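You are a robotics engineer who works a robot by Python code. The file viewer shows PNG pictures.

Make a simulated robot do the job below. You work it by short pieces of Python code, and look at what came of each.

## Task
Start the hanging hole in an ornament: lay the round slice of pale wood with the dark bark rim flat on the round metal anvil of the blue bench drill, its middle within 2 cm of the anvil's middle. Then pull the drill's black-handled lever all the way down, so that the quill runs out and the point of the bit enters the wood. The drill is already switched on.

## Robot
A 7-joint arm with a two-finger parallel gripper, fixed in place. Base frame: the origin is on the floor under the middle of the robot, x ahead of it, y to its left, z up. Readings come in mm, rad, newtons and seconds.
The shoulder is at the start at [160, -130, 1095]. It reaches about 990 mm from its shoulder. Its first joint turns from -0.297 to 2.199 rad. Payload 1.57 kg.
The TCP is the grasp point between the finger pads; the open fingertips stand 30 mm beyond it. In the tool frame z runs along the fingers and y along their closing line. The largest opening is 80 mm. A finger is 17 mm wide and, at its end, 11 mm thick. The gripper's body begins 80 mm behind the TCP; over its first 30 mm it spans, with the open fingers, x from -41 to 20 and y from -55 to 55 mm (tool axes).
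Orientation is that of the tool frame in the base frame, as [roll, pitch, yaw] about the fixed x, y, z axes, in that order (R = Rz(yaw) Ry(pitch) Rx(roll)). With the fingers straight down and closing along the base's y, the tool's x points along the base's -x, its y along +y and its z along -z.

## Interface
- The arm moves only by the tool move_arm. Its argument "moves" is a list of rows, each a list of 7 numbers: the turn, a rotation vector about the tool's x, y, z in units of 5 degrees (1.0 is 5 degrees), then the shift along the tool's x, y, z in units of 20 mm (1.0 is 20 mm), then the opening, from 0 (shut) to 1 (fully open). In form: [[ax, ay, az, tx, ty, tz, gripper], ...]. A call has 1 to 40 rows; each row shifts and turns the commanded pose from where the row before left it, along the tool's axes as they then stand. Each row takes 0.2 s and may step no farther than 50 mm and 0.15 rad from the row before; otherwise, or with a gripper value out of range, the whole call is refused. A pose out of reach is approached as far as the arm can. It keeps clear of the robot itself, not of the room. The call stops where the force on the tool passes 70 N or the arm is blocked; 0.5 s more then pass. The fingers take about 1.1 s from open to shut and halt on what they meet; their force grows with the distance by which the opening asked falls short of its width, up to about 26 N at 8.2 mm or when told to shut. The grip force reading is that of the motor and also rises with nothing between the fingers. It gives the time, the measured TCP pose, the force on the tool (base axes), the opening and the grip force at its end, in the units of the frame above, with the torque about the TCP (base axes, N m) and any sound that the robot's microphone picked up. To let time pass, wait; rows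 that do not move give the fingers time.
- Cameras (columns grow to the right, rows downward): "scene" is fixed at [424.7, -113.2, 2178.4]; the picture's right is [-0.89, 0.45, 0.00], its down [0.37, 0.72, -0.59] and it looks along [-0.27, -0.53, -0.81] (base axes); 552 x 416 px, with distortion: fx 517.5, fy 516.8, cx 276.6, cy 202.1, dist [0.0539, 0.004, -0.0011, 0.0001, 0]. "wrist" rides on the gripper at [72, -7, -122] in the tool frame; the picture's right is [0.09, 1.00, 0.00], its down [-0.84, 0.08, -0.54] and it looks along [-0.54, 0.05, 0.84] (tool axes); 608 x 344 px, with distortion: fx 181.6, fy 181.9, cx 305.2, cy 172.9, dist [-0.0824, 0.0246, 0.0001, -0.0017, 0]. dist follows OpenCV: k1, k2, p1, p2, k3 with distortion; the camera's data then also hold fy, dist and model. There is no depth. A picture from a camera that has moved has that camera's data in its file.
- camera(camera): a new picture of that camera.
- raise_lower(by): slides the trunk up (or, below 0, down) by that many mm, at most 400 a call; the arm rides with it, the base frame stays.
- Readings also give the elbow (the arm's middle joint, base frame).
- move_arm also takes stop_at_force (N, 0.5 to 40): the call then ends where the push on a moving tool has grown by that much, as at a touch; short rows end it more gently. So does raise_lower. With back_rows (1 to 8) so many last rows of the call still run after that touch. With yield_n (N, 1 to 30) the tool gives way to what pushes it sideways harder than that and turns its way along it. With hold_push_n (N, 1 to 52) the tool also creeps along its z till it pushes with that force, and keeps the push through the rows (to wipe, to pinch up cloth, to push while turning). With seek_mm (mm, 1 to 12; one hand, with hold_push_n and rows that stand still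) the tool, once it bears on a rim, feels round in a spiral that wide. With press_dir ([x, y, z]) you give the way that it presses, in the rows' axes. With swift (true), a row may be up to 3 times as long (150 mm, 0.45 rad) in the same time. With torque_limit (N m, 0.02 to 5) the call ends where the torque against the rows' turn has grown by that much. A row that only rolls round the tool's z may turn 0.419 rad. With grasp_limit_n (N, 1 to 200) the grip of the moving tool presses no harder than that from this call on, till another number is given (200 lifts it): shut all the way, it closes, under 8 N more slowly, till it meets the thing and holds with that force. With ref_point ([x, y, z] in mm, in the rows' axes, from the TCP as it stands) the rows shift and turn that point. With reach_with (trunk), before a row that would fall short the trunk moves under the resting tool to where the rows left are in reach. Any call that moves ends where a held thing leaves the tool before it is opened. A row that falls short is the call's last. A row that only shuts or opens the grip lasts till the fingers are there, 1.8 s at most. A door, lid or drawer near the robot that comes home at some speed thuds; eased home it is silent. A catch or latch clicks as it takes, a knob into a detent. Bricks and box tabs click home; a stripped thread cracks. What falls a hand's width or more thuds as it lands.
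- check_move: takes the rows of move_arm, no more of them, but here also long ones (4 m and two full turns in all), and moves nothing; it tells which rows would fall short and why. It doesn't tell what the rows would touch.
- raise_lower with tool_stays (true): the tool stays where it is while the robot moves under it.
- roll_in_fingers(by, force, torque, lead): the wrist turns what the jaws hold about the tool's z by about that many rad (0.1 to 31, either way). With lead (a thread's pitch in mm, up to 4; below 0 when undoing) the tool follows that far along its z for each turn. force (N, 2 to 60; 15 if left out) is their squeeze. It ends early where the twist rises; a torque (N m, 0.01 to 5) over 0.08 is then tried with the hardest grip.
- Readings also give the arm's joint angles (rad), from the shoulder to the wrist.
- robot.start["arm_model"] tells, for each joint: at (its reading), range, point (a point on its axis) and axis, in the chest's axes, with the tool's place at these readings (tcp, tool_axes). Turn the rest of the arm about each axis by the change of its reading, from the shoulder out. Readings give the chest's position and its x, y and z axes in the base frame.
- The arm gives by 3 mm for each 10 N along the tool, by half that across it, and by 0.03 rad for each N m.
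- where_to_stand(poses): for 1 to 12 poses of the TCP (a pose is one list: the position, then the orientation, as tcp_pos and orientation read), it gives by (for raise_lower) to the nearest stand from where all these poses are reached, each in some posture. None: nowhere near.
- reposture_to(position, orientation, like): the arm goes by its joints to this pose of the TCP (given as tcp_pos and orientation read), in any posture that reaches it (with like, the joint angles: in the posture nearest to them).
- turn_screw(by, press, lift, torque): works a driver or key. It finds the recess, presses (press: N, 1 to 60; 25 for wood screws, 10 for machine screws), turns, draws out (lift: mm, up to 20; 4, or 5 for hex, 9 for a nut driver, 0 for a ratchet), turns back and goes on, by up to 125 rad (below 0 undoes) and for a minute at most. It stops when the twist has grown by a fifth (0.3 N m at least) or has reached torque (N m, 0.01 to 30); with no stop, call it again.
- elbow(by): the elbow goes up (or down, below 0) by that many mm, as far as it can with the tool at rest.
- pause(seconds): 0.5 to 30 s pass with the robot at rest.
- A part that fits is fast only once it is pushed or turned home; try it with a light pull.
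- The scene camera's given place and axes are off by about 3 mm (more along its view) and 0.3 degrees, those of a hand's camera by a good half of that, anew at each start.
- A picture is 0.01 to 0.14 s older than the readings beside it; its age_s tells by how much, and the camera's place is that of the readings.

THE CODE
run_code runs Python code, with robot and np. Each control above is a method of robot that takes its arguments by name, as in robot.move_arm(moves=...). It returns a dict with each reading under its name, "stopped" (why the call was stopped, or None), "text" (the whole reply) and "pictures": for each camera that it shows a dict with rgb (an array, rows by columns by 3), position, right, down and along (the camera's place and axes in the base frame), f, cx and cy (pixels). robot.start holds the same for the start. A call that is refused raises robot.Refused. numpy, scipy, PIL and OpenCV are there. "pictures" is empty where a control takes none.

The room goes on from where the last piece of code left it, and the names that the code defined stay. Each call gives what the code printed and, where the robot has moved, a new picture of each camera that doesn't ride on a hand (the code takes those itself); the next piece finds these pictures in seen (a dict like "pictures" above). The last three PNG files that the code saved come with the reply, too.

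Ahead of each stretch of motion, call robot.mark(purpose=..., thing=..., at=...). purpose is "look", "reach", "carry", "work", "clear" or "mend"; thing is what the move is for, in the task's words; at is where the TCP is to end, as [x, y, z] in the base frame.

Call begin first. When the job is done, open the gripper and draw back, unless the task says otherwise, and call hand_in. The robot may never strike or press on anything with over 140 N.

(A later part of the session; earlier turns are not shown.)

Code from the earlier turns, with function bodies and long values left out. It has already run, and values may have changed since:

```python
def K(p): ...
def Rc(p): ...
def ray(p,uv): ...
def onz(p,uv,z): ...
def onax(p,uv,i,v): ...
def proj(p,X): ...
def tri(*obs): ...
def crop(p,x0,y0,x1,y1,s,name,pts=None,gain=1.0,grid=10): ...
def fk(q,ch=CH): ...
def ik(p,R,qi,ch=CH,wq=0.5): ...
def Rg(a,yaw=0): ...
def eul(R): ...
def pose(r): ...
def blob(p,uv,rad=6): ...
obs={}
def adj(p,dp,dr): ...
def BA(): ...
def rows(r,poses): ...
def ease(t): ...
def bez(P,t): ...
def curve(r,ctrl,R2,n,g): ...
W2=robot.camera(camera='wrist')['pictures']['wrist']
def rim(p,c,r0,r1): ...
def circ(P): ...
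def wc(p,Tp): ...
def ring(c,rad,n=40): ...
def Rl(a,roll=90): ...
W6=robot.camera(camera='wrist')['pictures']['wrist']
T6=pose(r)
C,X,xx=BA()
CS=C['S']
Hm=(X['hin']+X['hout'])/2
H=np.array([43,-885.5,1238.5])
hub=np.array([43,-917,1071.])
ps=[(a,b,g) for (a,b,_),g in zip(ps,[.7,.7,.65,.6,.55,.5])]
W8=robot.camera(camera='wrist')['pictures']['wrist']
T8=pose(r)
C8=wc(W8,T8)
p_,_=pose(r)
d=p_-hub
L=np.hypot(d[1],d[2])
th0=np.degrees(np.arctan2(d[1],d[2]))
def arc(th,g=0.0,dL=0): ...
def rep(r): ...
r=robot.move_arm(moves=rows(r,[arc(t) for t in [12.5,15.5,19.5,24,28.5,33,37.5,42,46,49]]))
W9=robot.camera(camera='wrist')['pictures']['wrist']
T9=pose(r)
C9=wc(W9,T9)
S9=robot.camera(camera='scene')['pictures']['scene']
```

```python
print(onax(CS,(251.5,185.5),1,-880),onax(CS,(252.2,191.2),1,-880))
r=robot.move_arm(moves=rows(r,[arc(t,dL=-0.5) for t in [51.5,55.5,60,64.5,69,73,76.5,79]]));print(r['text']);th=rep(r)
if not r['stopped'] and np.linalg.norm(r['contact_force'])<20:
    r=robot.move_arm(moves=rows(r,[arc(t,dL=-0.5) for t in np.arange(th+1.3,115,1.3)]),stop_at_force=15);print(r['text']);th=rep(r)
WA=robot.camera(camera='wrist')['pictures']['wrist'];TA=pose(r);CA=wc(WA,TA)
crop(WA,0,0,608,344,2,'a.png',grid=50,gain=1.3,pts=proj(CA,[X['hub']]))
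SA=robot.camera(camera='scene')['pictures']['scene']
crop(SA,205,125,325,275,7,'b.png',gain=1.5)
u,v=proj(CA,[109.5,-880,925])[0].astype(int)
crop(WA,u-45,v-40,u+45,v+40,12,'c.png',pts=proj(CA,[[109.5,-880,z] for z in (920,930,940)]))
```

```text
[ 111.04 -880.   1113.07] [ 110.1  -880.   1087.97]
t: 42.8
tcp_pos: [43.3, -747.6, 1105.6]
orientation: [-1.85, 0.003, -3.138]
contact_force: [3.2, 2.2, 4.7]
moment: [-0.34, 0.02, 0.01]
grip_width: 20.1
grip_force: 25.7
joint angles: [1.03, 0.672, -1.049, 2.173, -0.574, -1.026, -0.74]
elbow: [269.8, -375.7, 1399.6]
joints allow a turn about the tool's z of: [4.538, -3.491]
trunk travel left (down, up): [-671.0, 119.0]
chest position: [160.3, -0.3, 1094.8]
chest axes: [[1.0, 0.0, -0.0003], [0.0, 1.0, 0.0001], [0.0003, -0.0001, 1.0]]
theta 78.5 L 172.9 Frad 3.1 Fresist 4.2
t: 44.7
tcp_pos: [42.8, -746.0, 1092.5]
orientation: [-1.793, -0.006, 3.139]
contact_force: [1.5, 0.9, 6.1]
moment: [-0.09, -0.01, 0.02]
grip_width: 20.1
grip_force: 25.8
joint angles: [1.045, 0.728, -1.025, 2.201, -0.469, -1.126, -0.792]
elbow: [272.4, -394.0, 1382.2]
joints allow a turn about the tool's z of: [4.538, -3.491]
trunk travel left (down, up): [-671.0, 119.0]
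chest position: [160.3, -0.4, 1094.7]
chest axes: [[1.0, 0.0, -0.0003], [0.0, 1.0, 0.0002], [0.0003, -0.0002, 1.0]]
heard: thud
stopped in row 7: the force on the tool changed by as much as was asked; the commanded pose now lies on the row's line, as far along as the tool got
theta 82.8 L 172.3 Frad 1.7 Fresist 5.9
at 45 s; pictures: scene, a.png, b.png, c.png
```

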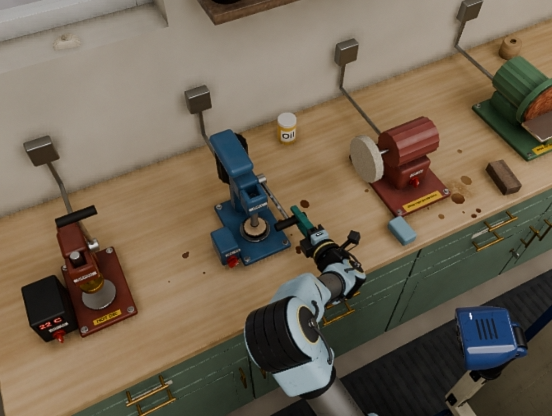

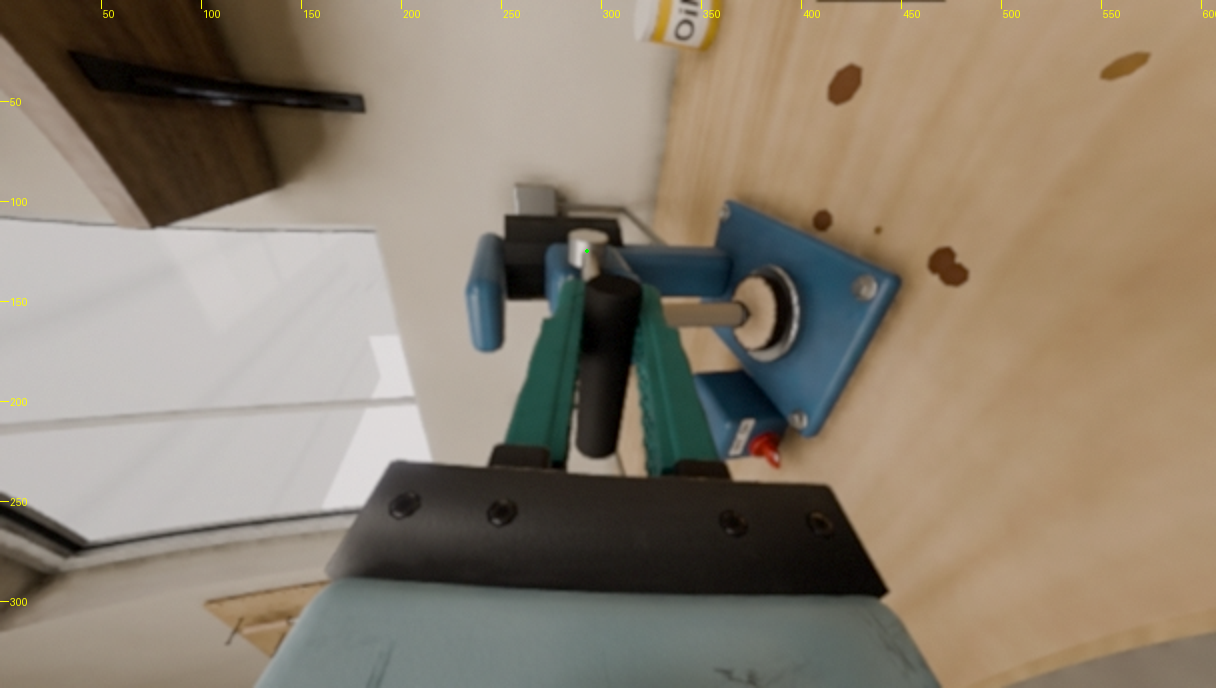

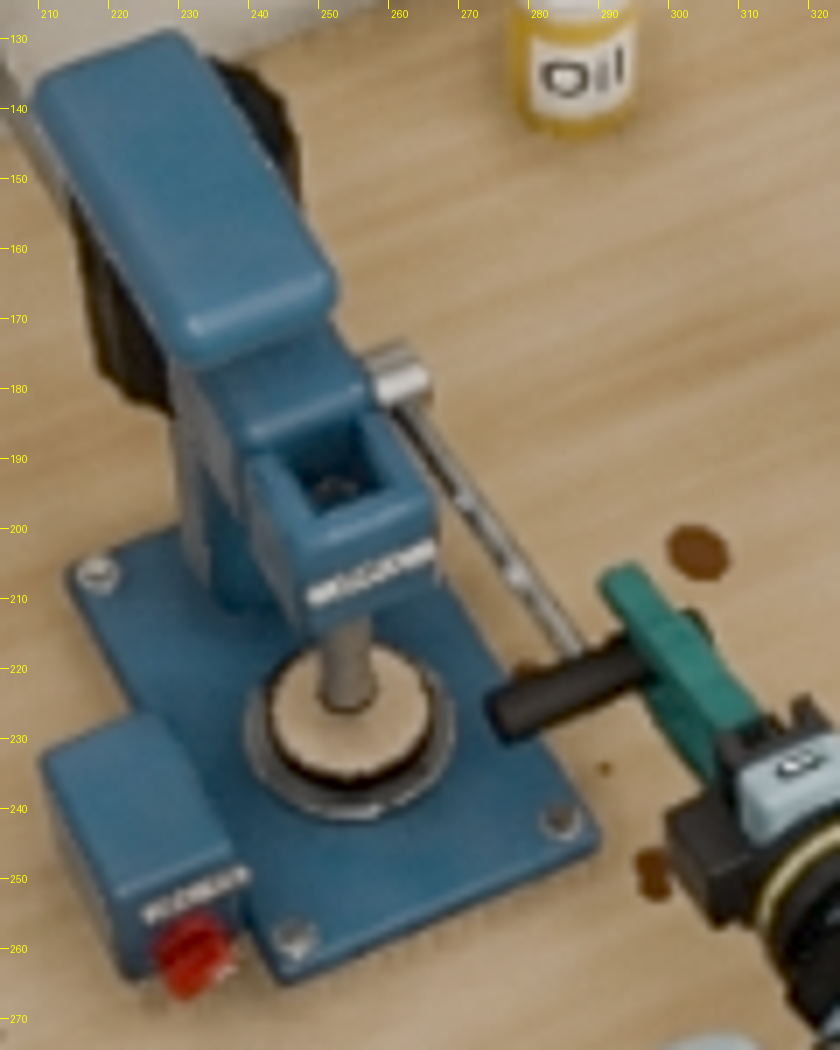

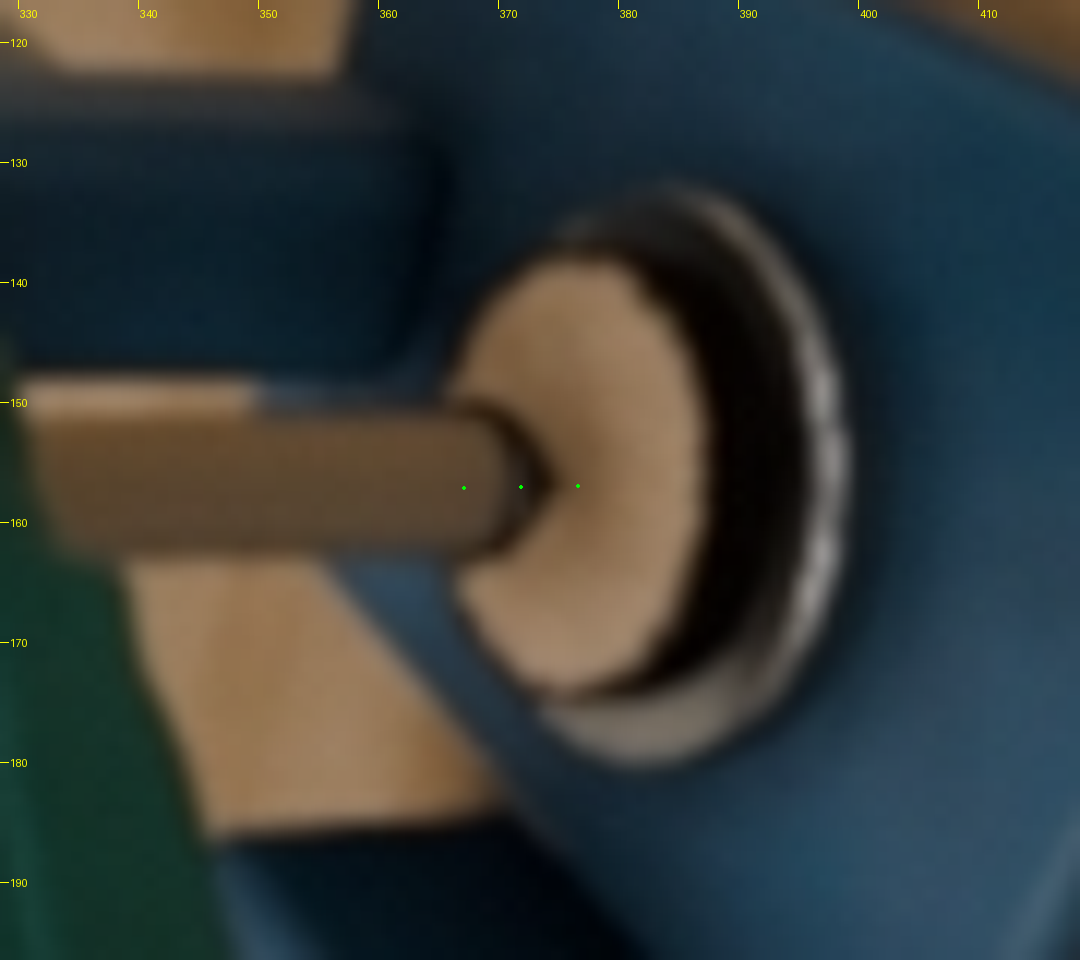

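```python
robot.mark(purpose='work',thing="drill's black-handled lever",at=arc(th+1.8,dL=0.8)[0].tolist())
r=robot.move_arm(moves=rows(r,[arc(th+k,dL=0.8) for k in (0.45,0.9,1.35,1.8)])+[[0,0,0,0,0,0,0]]*4);print(r['text']);th2=rep(r)
WB=robot.camera(camera='wrist')['pictures']['wrist'];TB=pose(r);CB=wc(WB,TB)
SB=robot.camera(camera='scene')['pictures']['scene']
crop(SB,205,125,325,275,7,'b.png',gain=1.5)
crop(WB,u-45,v-40,u+45,v+40,12,'c.png',pts=proj(CB,[[109.5,-880,z] for z in (920,930,940)]))
```

```text
t: 47.0
tcp_pos: [41.9, -746.5, 1091.8]
orientation: [-1.794, -0.001, 3.141]
contact_force: [1.3, 3.3, 15.5]
mean force: [2.21, 1.89, 15.44]
moment: [-0.09, 0.08, 0.01]
grip_width: 20.1
grip_force: 26.0
joint angles: [1.049, 0.73, -1.023, 2.199, -0.471, -1.127, -0.789]
elbow: [273.4, -394.3, 1382.1]
joints allow a turn about the tool's z of: [4.538, -3.491]
trunk travel left (down, up): [-671.0, 119.0]
chest position: [160.3, -0.1, 1094.8]
chest axes: [[1.0, 0.0, -0.0003], [0.0, 1.0, -0.0002], [0.0003, 0.0002, 1.0]]
theta 83.0 L 171.8 Frad 5.2 Fresist 15.0
at 47 s; pictures: scene, b.png, c.png
```

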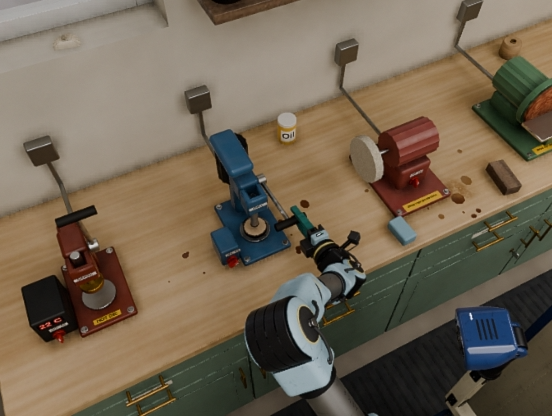

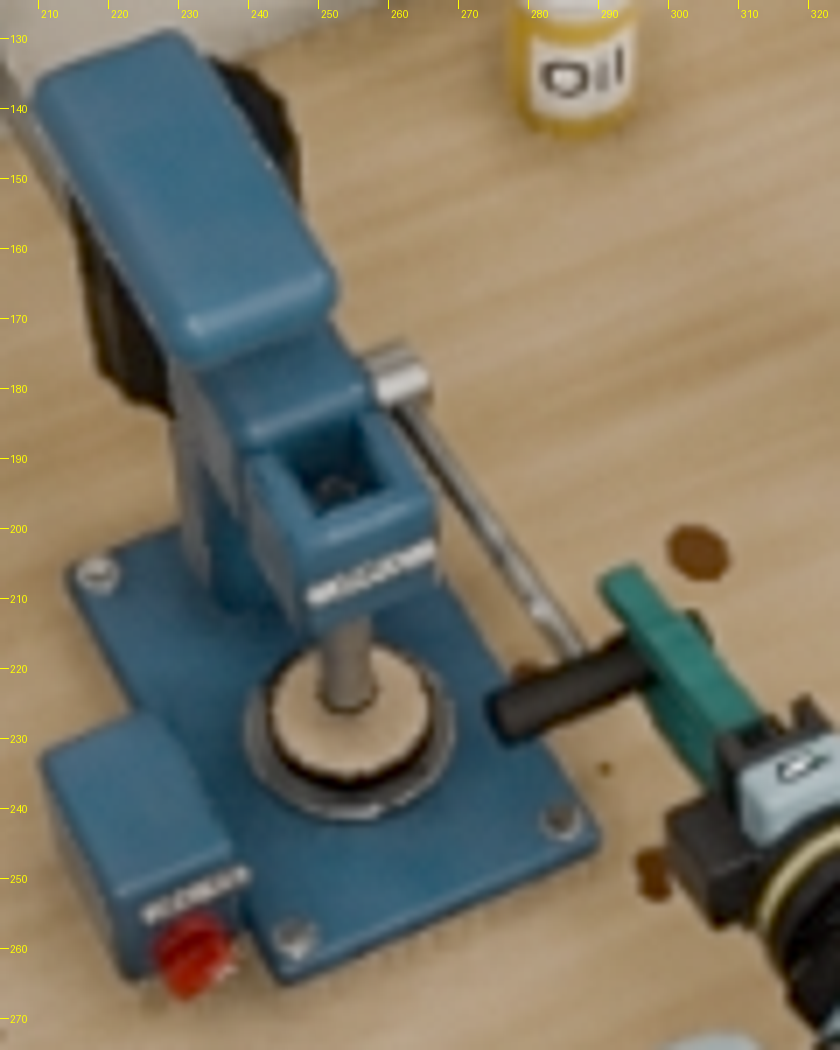

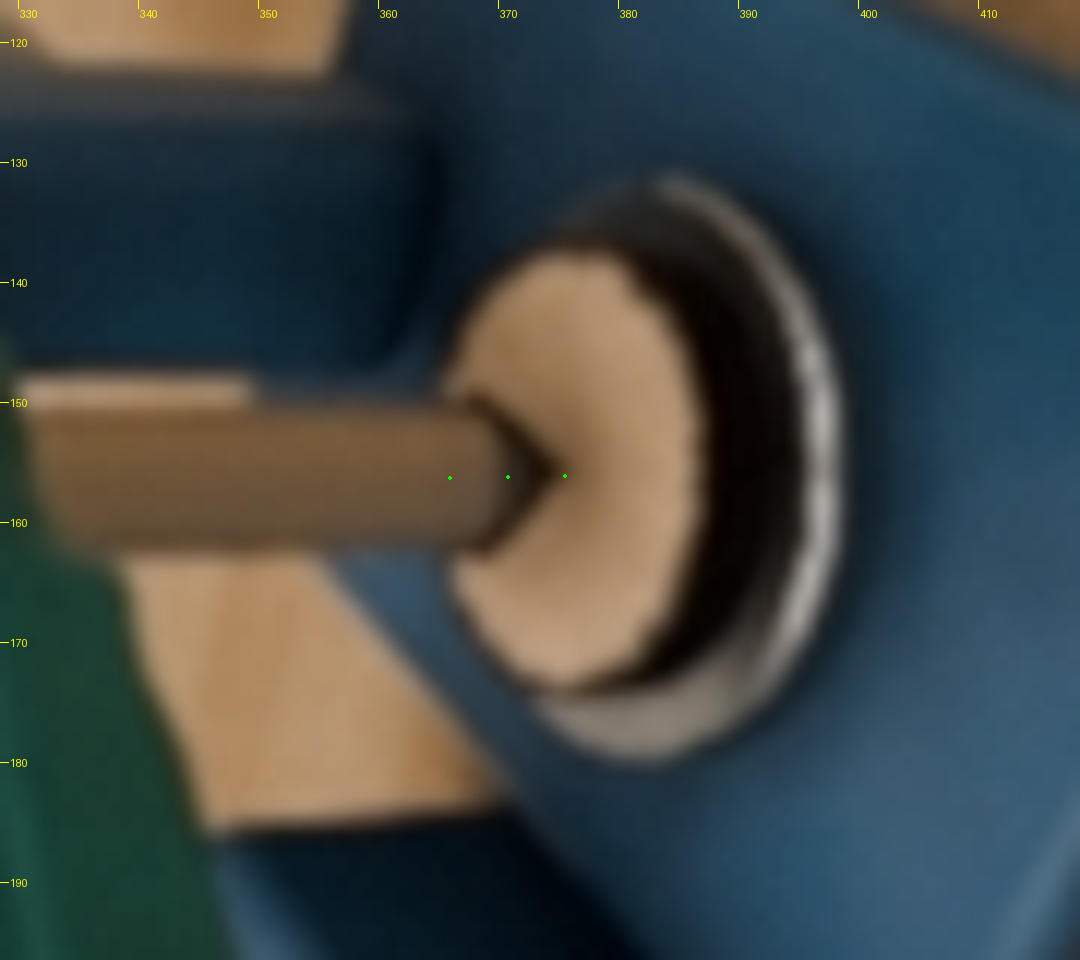

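```python
def zax(Cc,uv,xy=(109.5,-880.5)):
    zs=np.arange(890,1130,0.1);e=np.linalg.norm(proj(Cc,np.c_[np.full(len(zs),xy[0]),np.full(len(zs),xy[1]),zs])-uv,axis=1);return round(zs[e.argmin()],1),round(e.min(),1)
print('rest rim',zax(C['W2'],(478.5,28.5)),'cone end',zax(C['W2'],(473.5,35.8)),'tip',zax(C['W2'],(470.3,41.3)))
print('now rim',zax(CB,(367.8,156)),'wood top',zax(CB,(375.6,155.8)))
ims=[robot.camera(camera='wrist')['pictures']['wrist'] for _ in range(5)]
WM=dict(ims[0]);WM['rgb']=np.mean([i['rgb'] for i in ims],0)
crop(WM,355,140,395,172,28,'c.png',gain=1.5,grid=5)
crop(W2,458,15,498,50,26,'a.png',gain=1.6,grid=5,pts=proj(C['W2'],[[109.5,-880.5,z] for z in (960,965,970,975,980,985)]))
C6=wc(W6,T6)
crop(W6,288,58,328,93,26,'b.png',gain=1.8,grid=5,pts=proj(C6,[[109.5,-880.5,z] for z in (960,965,970,975,980,985)]))
print(robot.camera(camera='wrist')['text'])
```

```text
rest rim (np.float64(981.6), np.float64(1.2)) cone end (np.float64(973.5), np.float64(0.9)) tip (np.float64(967.3), np.float64(0.2))
now rim (np.float64(936.0), np.float64(0.2)) wood top (np.float64(919.6), np.float64(0.2))
taken
at 50 s; pictures: c.png, a.png, b.png
```

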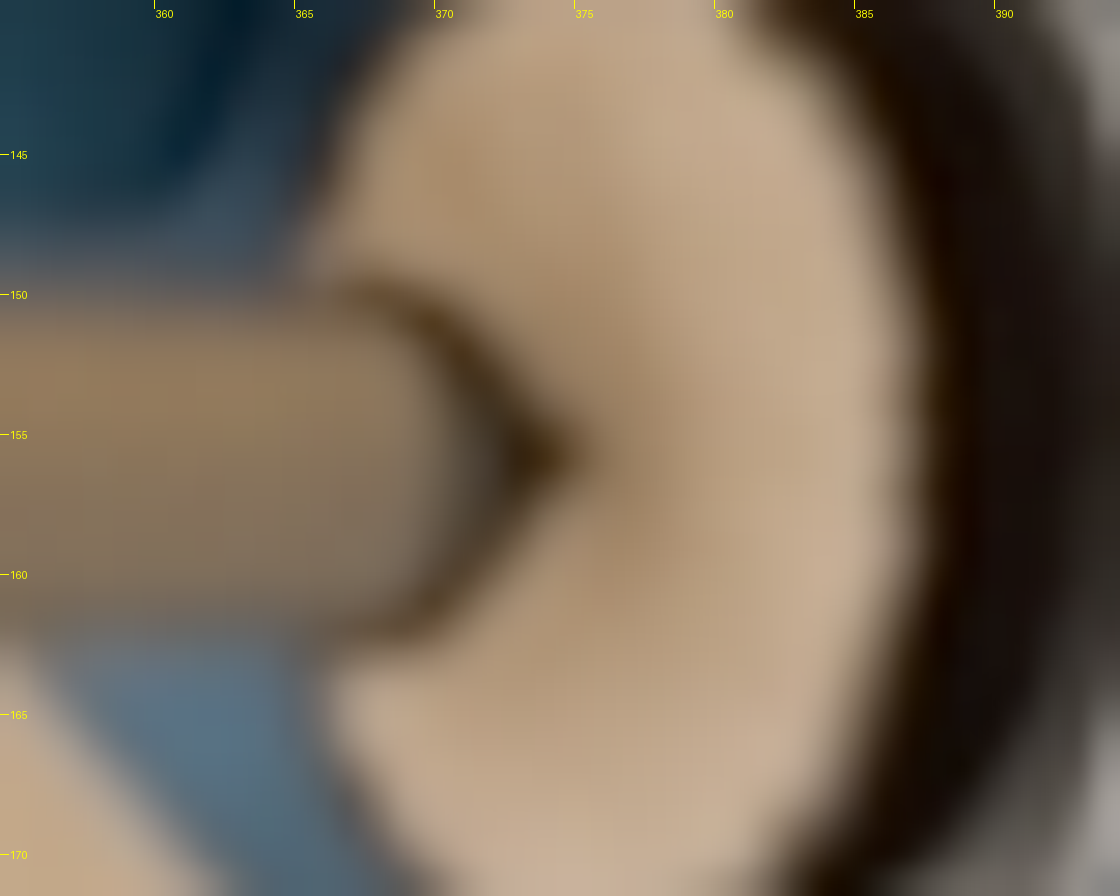

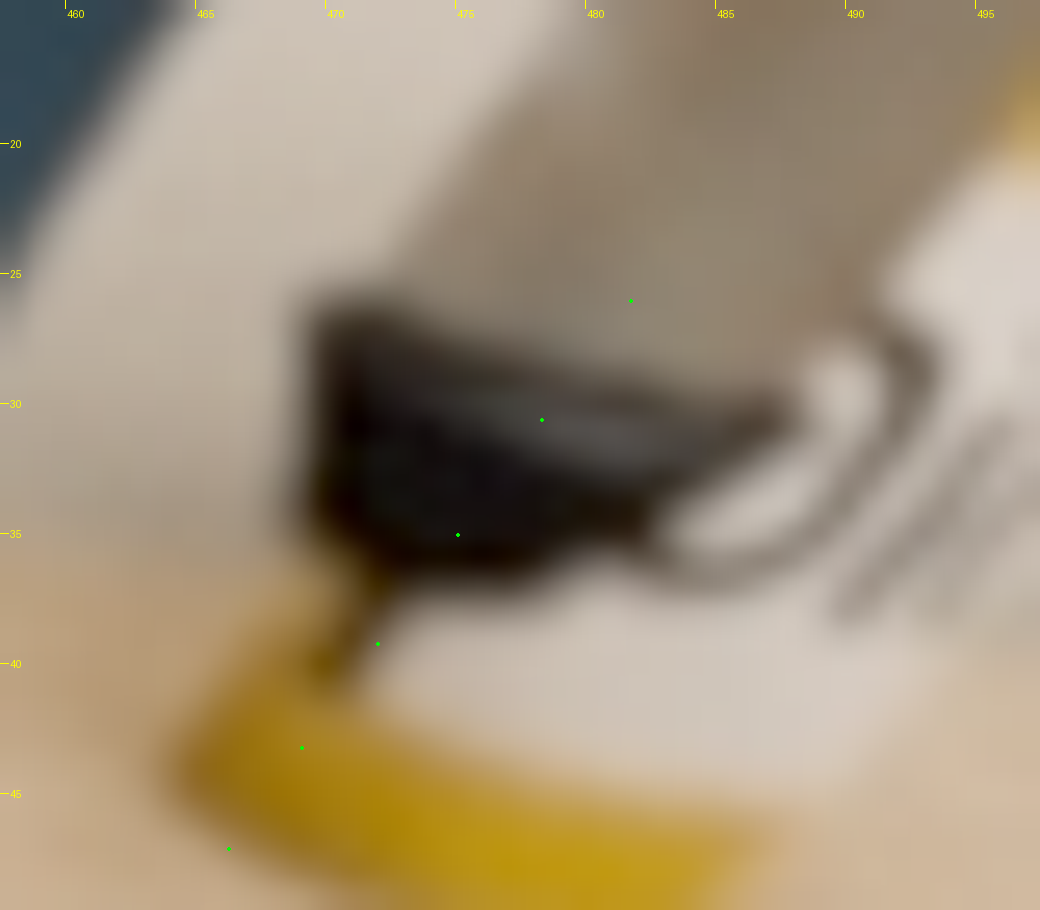

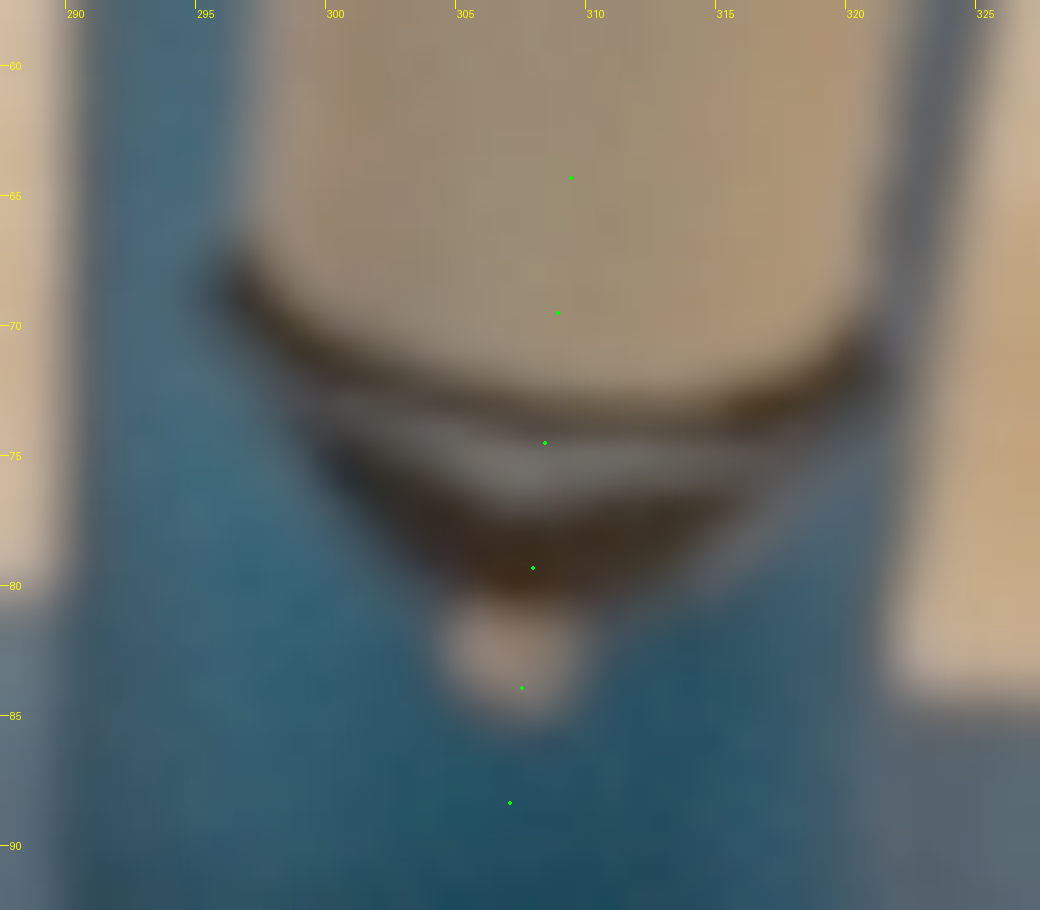

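```python
r=robot.move_arm(moves=rows(r,[arc(th2+k,dL=0.4) for k in (0.45,0.9,1.35,1.8)])+[[0,0,0,0,0,0,0]]*3);print(r['text']);th3=rep(r)
WC=robot.camera(camera='wrist')['pictures']['wrist']
crop(WC,355,140,395,172,28,'c.png',gain=1.5,grid=5)
```

```text
t: 53.6
tcp_pos: [42.0, -746.5, 1091.3]
orientation: [-1.788, 0.003, 3.139]
contact_force: [2.5, -0.3, 26.0]
mean force: [1.26, -0.62, 27.08]
moment: [-0.04, 0.05, -0.01]
grip_width: 20.1
grip_force: 25.9
joint angles: [1.052, 0.735, -1.018, 2.201, -0.463, -1.138, -0.791]
elbow: [271.4, -392.5, 1384.1]
joints allow a turn about the tool's z of: [4.538, -3.491]
trunk travel left (down, up): [-671.0, 119.0]
chest position: [160.2, 0.2, 1094.9]
chest axes: [[1.0, 0.0, -0.0002], [0.0, 1.0, -0.0004], [0.0002, 0.0004, 1.0]]
theta 83.2 L 171.7 Frad 2.8 Fresist 25.9
at 54 s; pictures: scene, c.png
```

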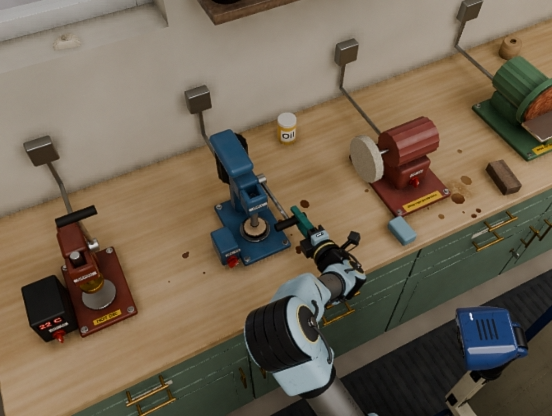

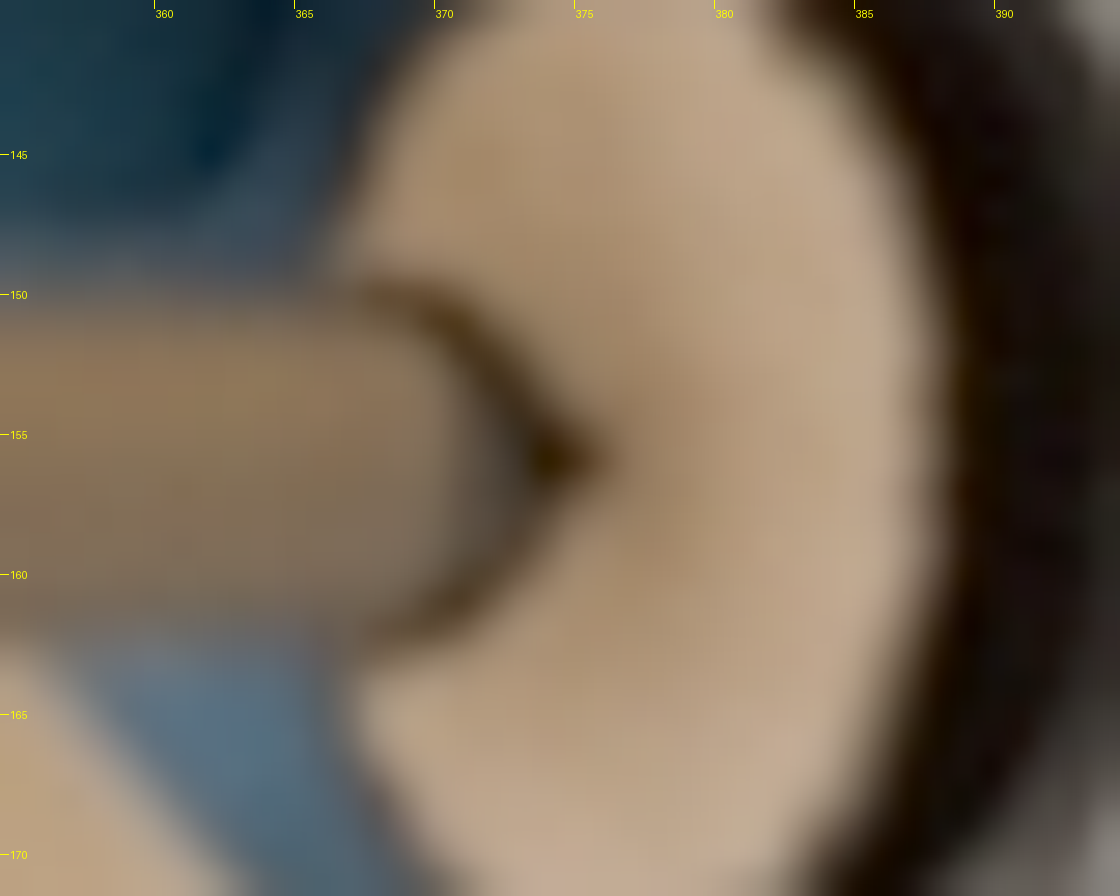

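```python
def fake(a): return {'tcp_pos':a[0],'orientation':eul(a[1])}
robot.mark(purpose='work',thing="drill's black-handled lever",at=arc(th0+0.5)[0].tolist())
r=robot.move_arm(moves=rows(fake(arc(86.4)),[arc(t) for t in (85,83,80.5,78,76)]));print(r['text']);th4=rep(r)
rr=robot.pause(seconds=0.5);print(rr['text'])
p_,_=pose(rr);print('torque about hub',np.cross((p_-hub)/1000,rr.get('mean force',rr['contact_force']))[0]+rr['moment'][0])
```

```text
t: 55.4
tcp_pos: [43.8, -750.3, 1111.6]
orientation: [-1.897, 0.001, -3.139]
contact_force: [-0.7, 4.4, 3.8]
moment: [0.07, -0.06, 0.12]
grip_width: 20.1
grip_force: 25.4
joint angles: [1.023, 0.637, -1.054, 2.147, -0.649, -0.946, -0.702]
elbow: [264.5, -363.7, 1407.7]
joints allow a turn about the tool's z of: [4.538, -3.665]
trunk travel left (down, up): [-671.0, 119.0]
chest position: [160.2, -0.3, 1094.8]
chest axes: [[1.0, 0.0, -0.0002], [0.0, 1.0, 0.0001], [0.0002, -0.0001, 1.0]]
theta 76.3 L 171.6 Frad 5.2 Fresist 2.7
t: 55.9
tcp_pos: [43.8, -750.3, 1111.6]
orientation: [-1.897, 0.001, -3.139]
contact_force: [0.4, 2.8, 1.8]
mean force: [-0.43, 3.75, 2.66]
moment: [0.09, -0.04, 0.11]
grip_width: 20.1
grip_force: 26.0
joint angles: [1.023, 0.637, -1.054, 2.147, -0.648, -0.948, -0.702]
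elbow: [262.3, -366.5, 1408.6]
trunk travel left (down, up): [-671.0, 119.0]
chest position: [160.2, -0.4, 1094.8]
chest axes: [[1.0, 0.0, -0.0002], [0.0, 1.0, 0.0001], [0.0002, -0.0001, 1.0]]
torque about hub 0.3811720000000005
at 56 s; pictures: scene
```

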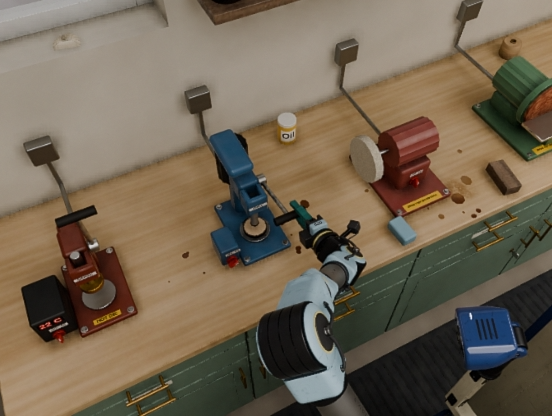

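```python
ths=[76+(11.5-76)*ease(t) for t in np.linspace(0,1,17)[1:]]
r=robot.move_arm(moves=rows(fake(arc(76)),[arc(t) for t in ths]));print(r['text']);rep(r)
if not r['stopped']:
    p_,R_=pose(r);end=p_-110*R_[:,2]+[0,35,-10]
    robot.mark(purpose='clear',thing="drill's black-handled lever",at=end.tolist())
    r=robot.move_arm(moves=[[0,0,0,0,0,0,0.55]]+rows(r,curve(r,[p_-70*R_[:,2],end],R_,7,1.0)));print(r['text'])
WD=robot.camera(camera='wrist')['pictures']['wrist'];CD=wc(WD,pose(r))
SD=robot.camera(camera='scene')['pictures']['scene']
crop(SD,195,115,305,280,7,'b.png',gain=1.5)
u,v=proj(CD,[109.5,-880,920])[0].astype(int)
crop(WD,u-50,v-45,u+50,v+55,10,'c.png',gain=1.3)
```

```text
t: 61.6
tcp_pos: [43.1, -886.2, 1235.4]
orientation: [-2.462, 0.006, -3.14]
contact_force: [0.0, 1.7, 3.9]
moment: [0.18, -0.05, 0.03]
grip_width: 20.1
grip_force: 26.0
joint angles: [1.281, 0.82, -1.098, 1.03, -2.025, -1.079, 0.901]
elbow: [215.2, -431.6, 1359.5]
joints allow a turn about the tool's z of: [2.094, -4.189]
trunk travel left (down, up): [-671.0, 119.0]
chest position: [160.2, -0.6, 1094.8]
chest axes: [[1.0, 0.0, -0.0002], [0.0, 1.0, 0.0004], [0.0002, -0.0004, 1.0]]
theta 10.6 L 167.3 Frad 4.1 Fresist -1.0
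t: 64.0
tcp_pos: [42.7, -783.5, 1308.5]
orientation: [-2.454, 0.001, -3.139]
contact_force: [1.3, -0.3, 0.0]
moment: [0.03, 0.01, -0.02]
grip_width: 79.9
grip_force: 0.1
joint angles: [1.051, 0.565, -1.253, 1.312, -2.159, -1.091, 0.822]
elbow: [237.4, -343.7, 1431.8]
joints allow a turn about the tool's z of: [2.269, -4.189]
trunk travel left (down, up): [-671.0, 119.0]
chest position: [160.2, -0.7, 1094.8]
chest axes: [[1.0, -0.0001, -0.0002], [0.0001, 1.0, 0.0004], [0.0002, -0.0004, 1.0]]
at 64 s; pictures: scene, b.png, c.png
```

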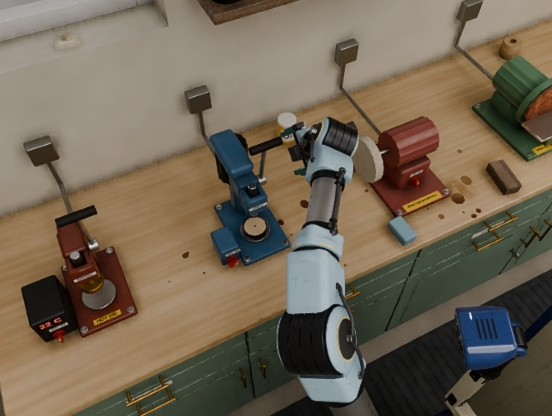

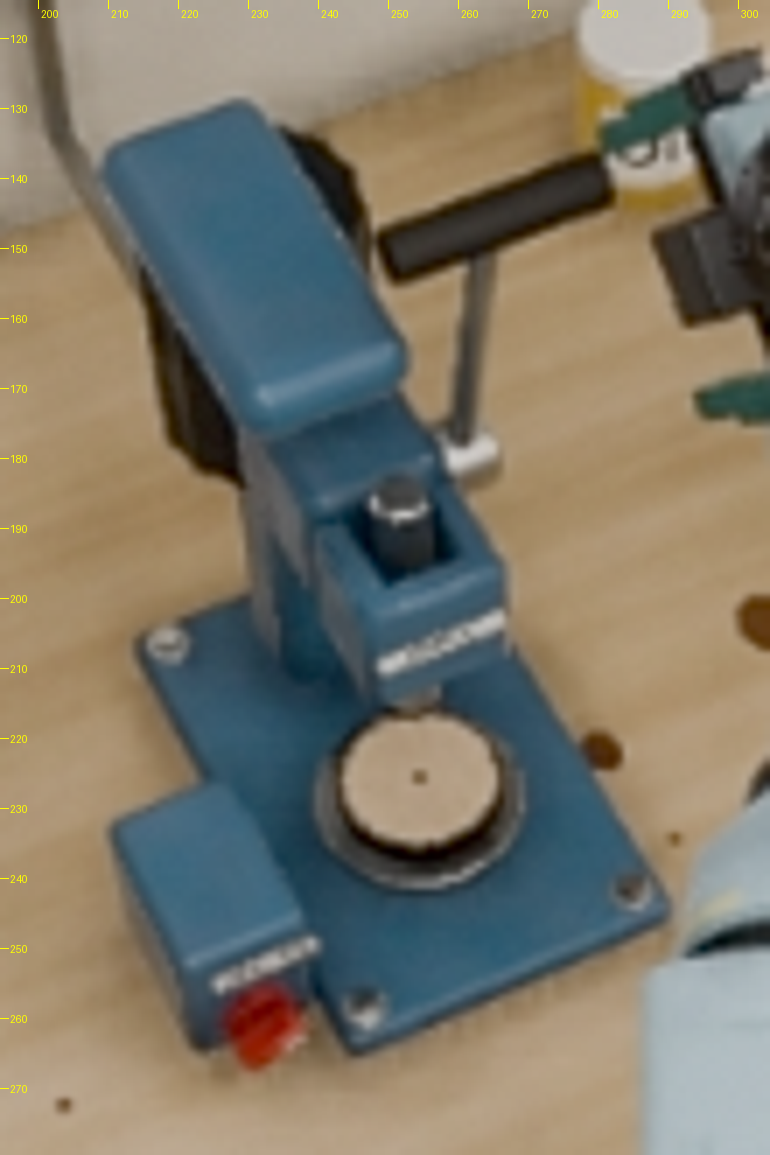

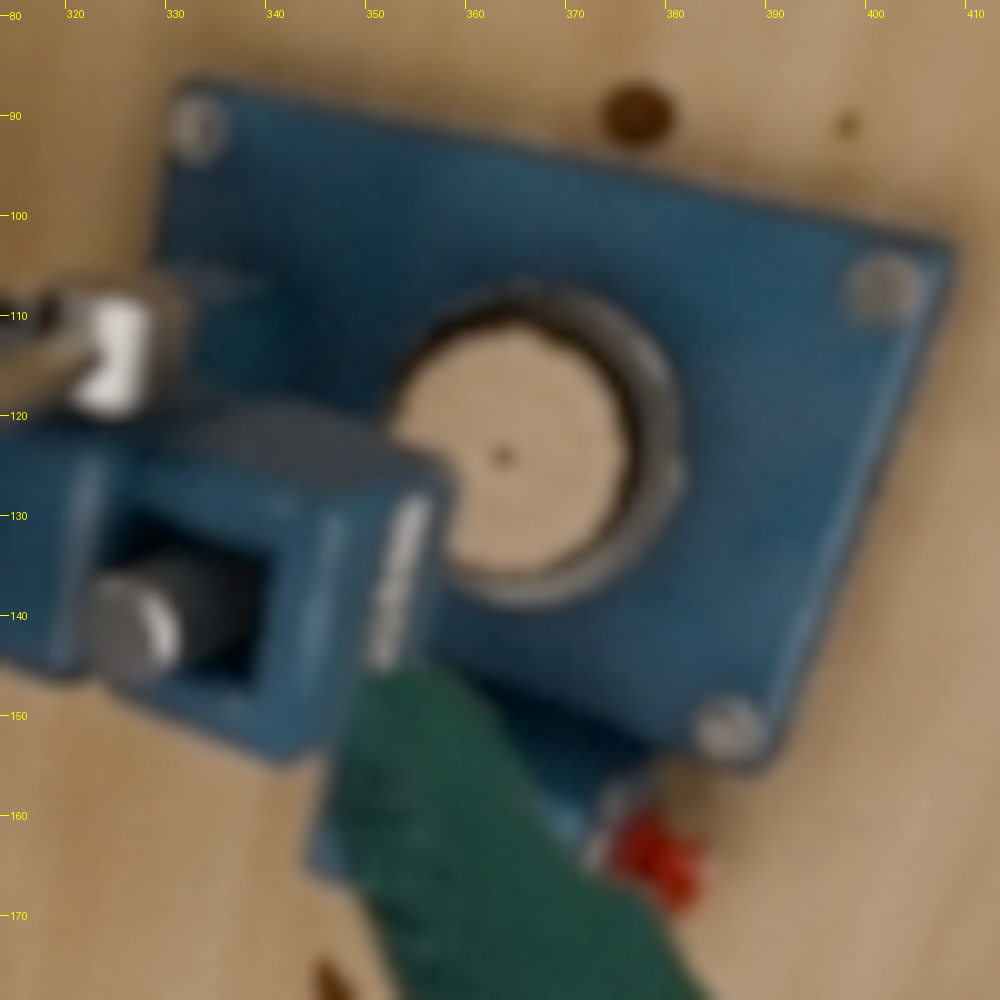

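Request:
hand_in()

```text
Handed in.
```

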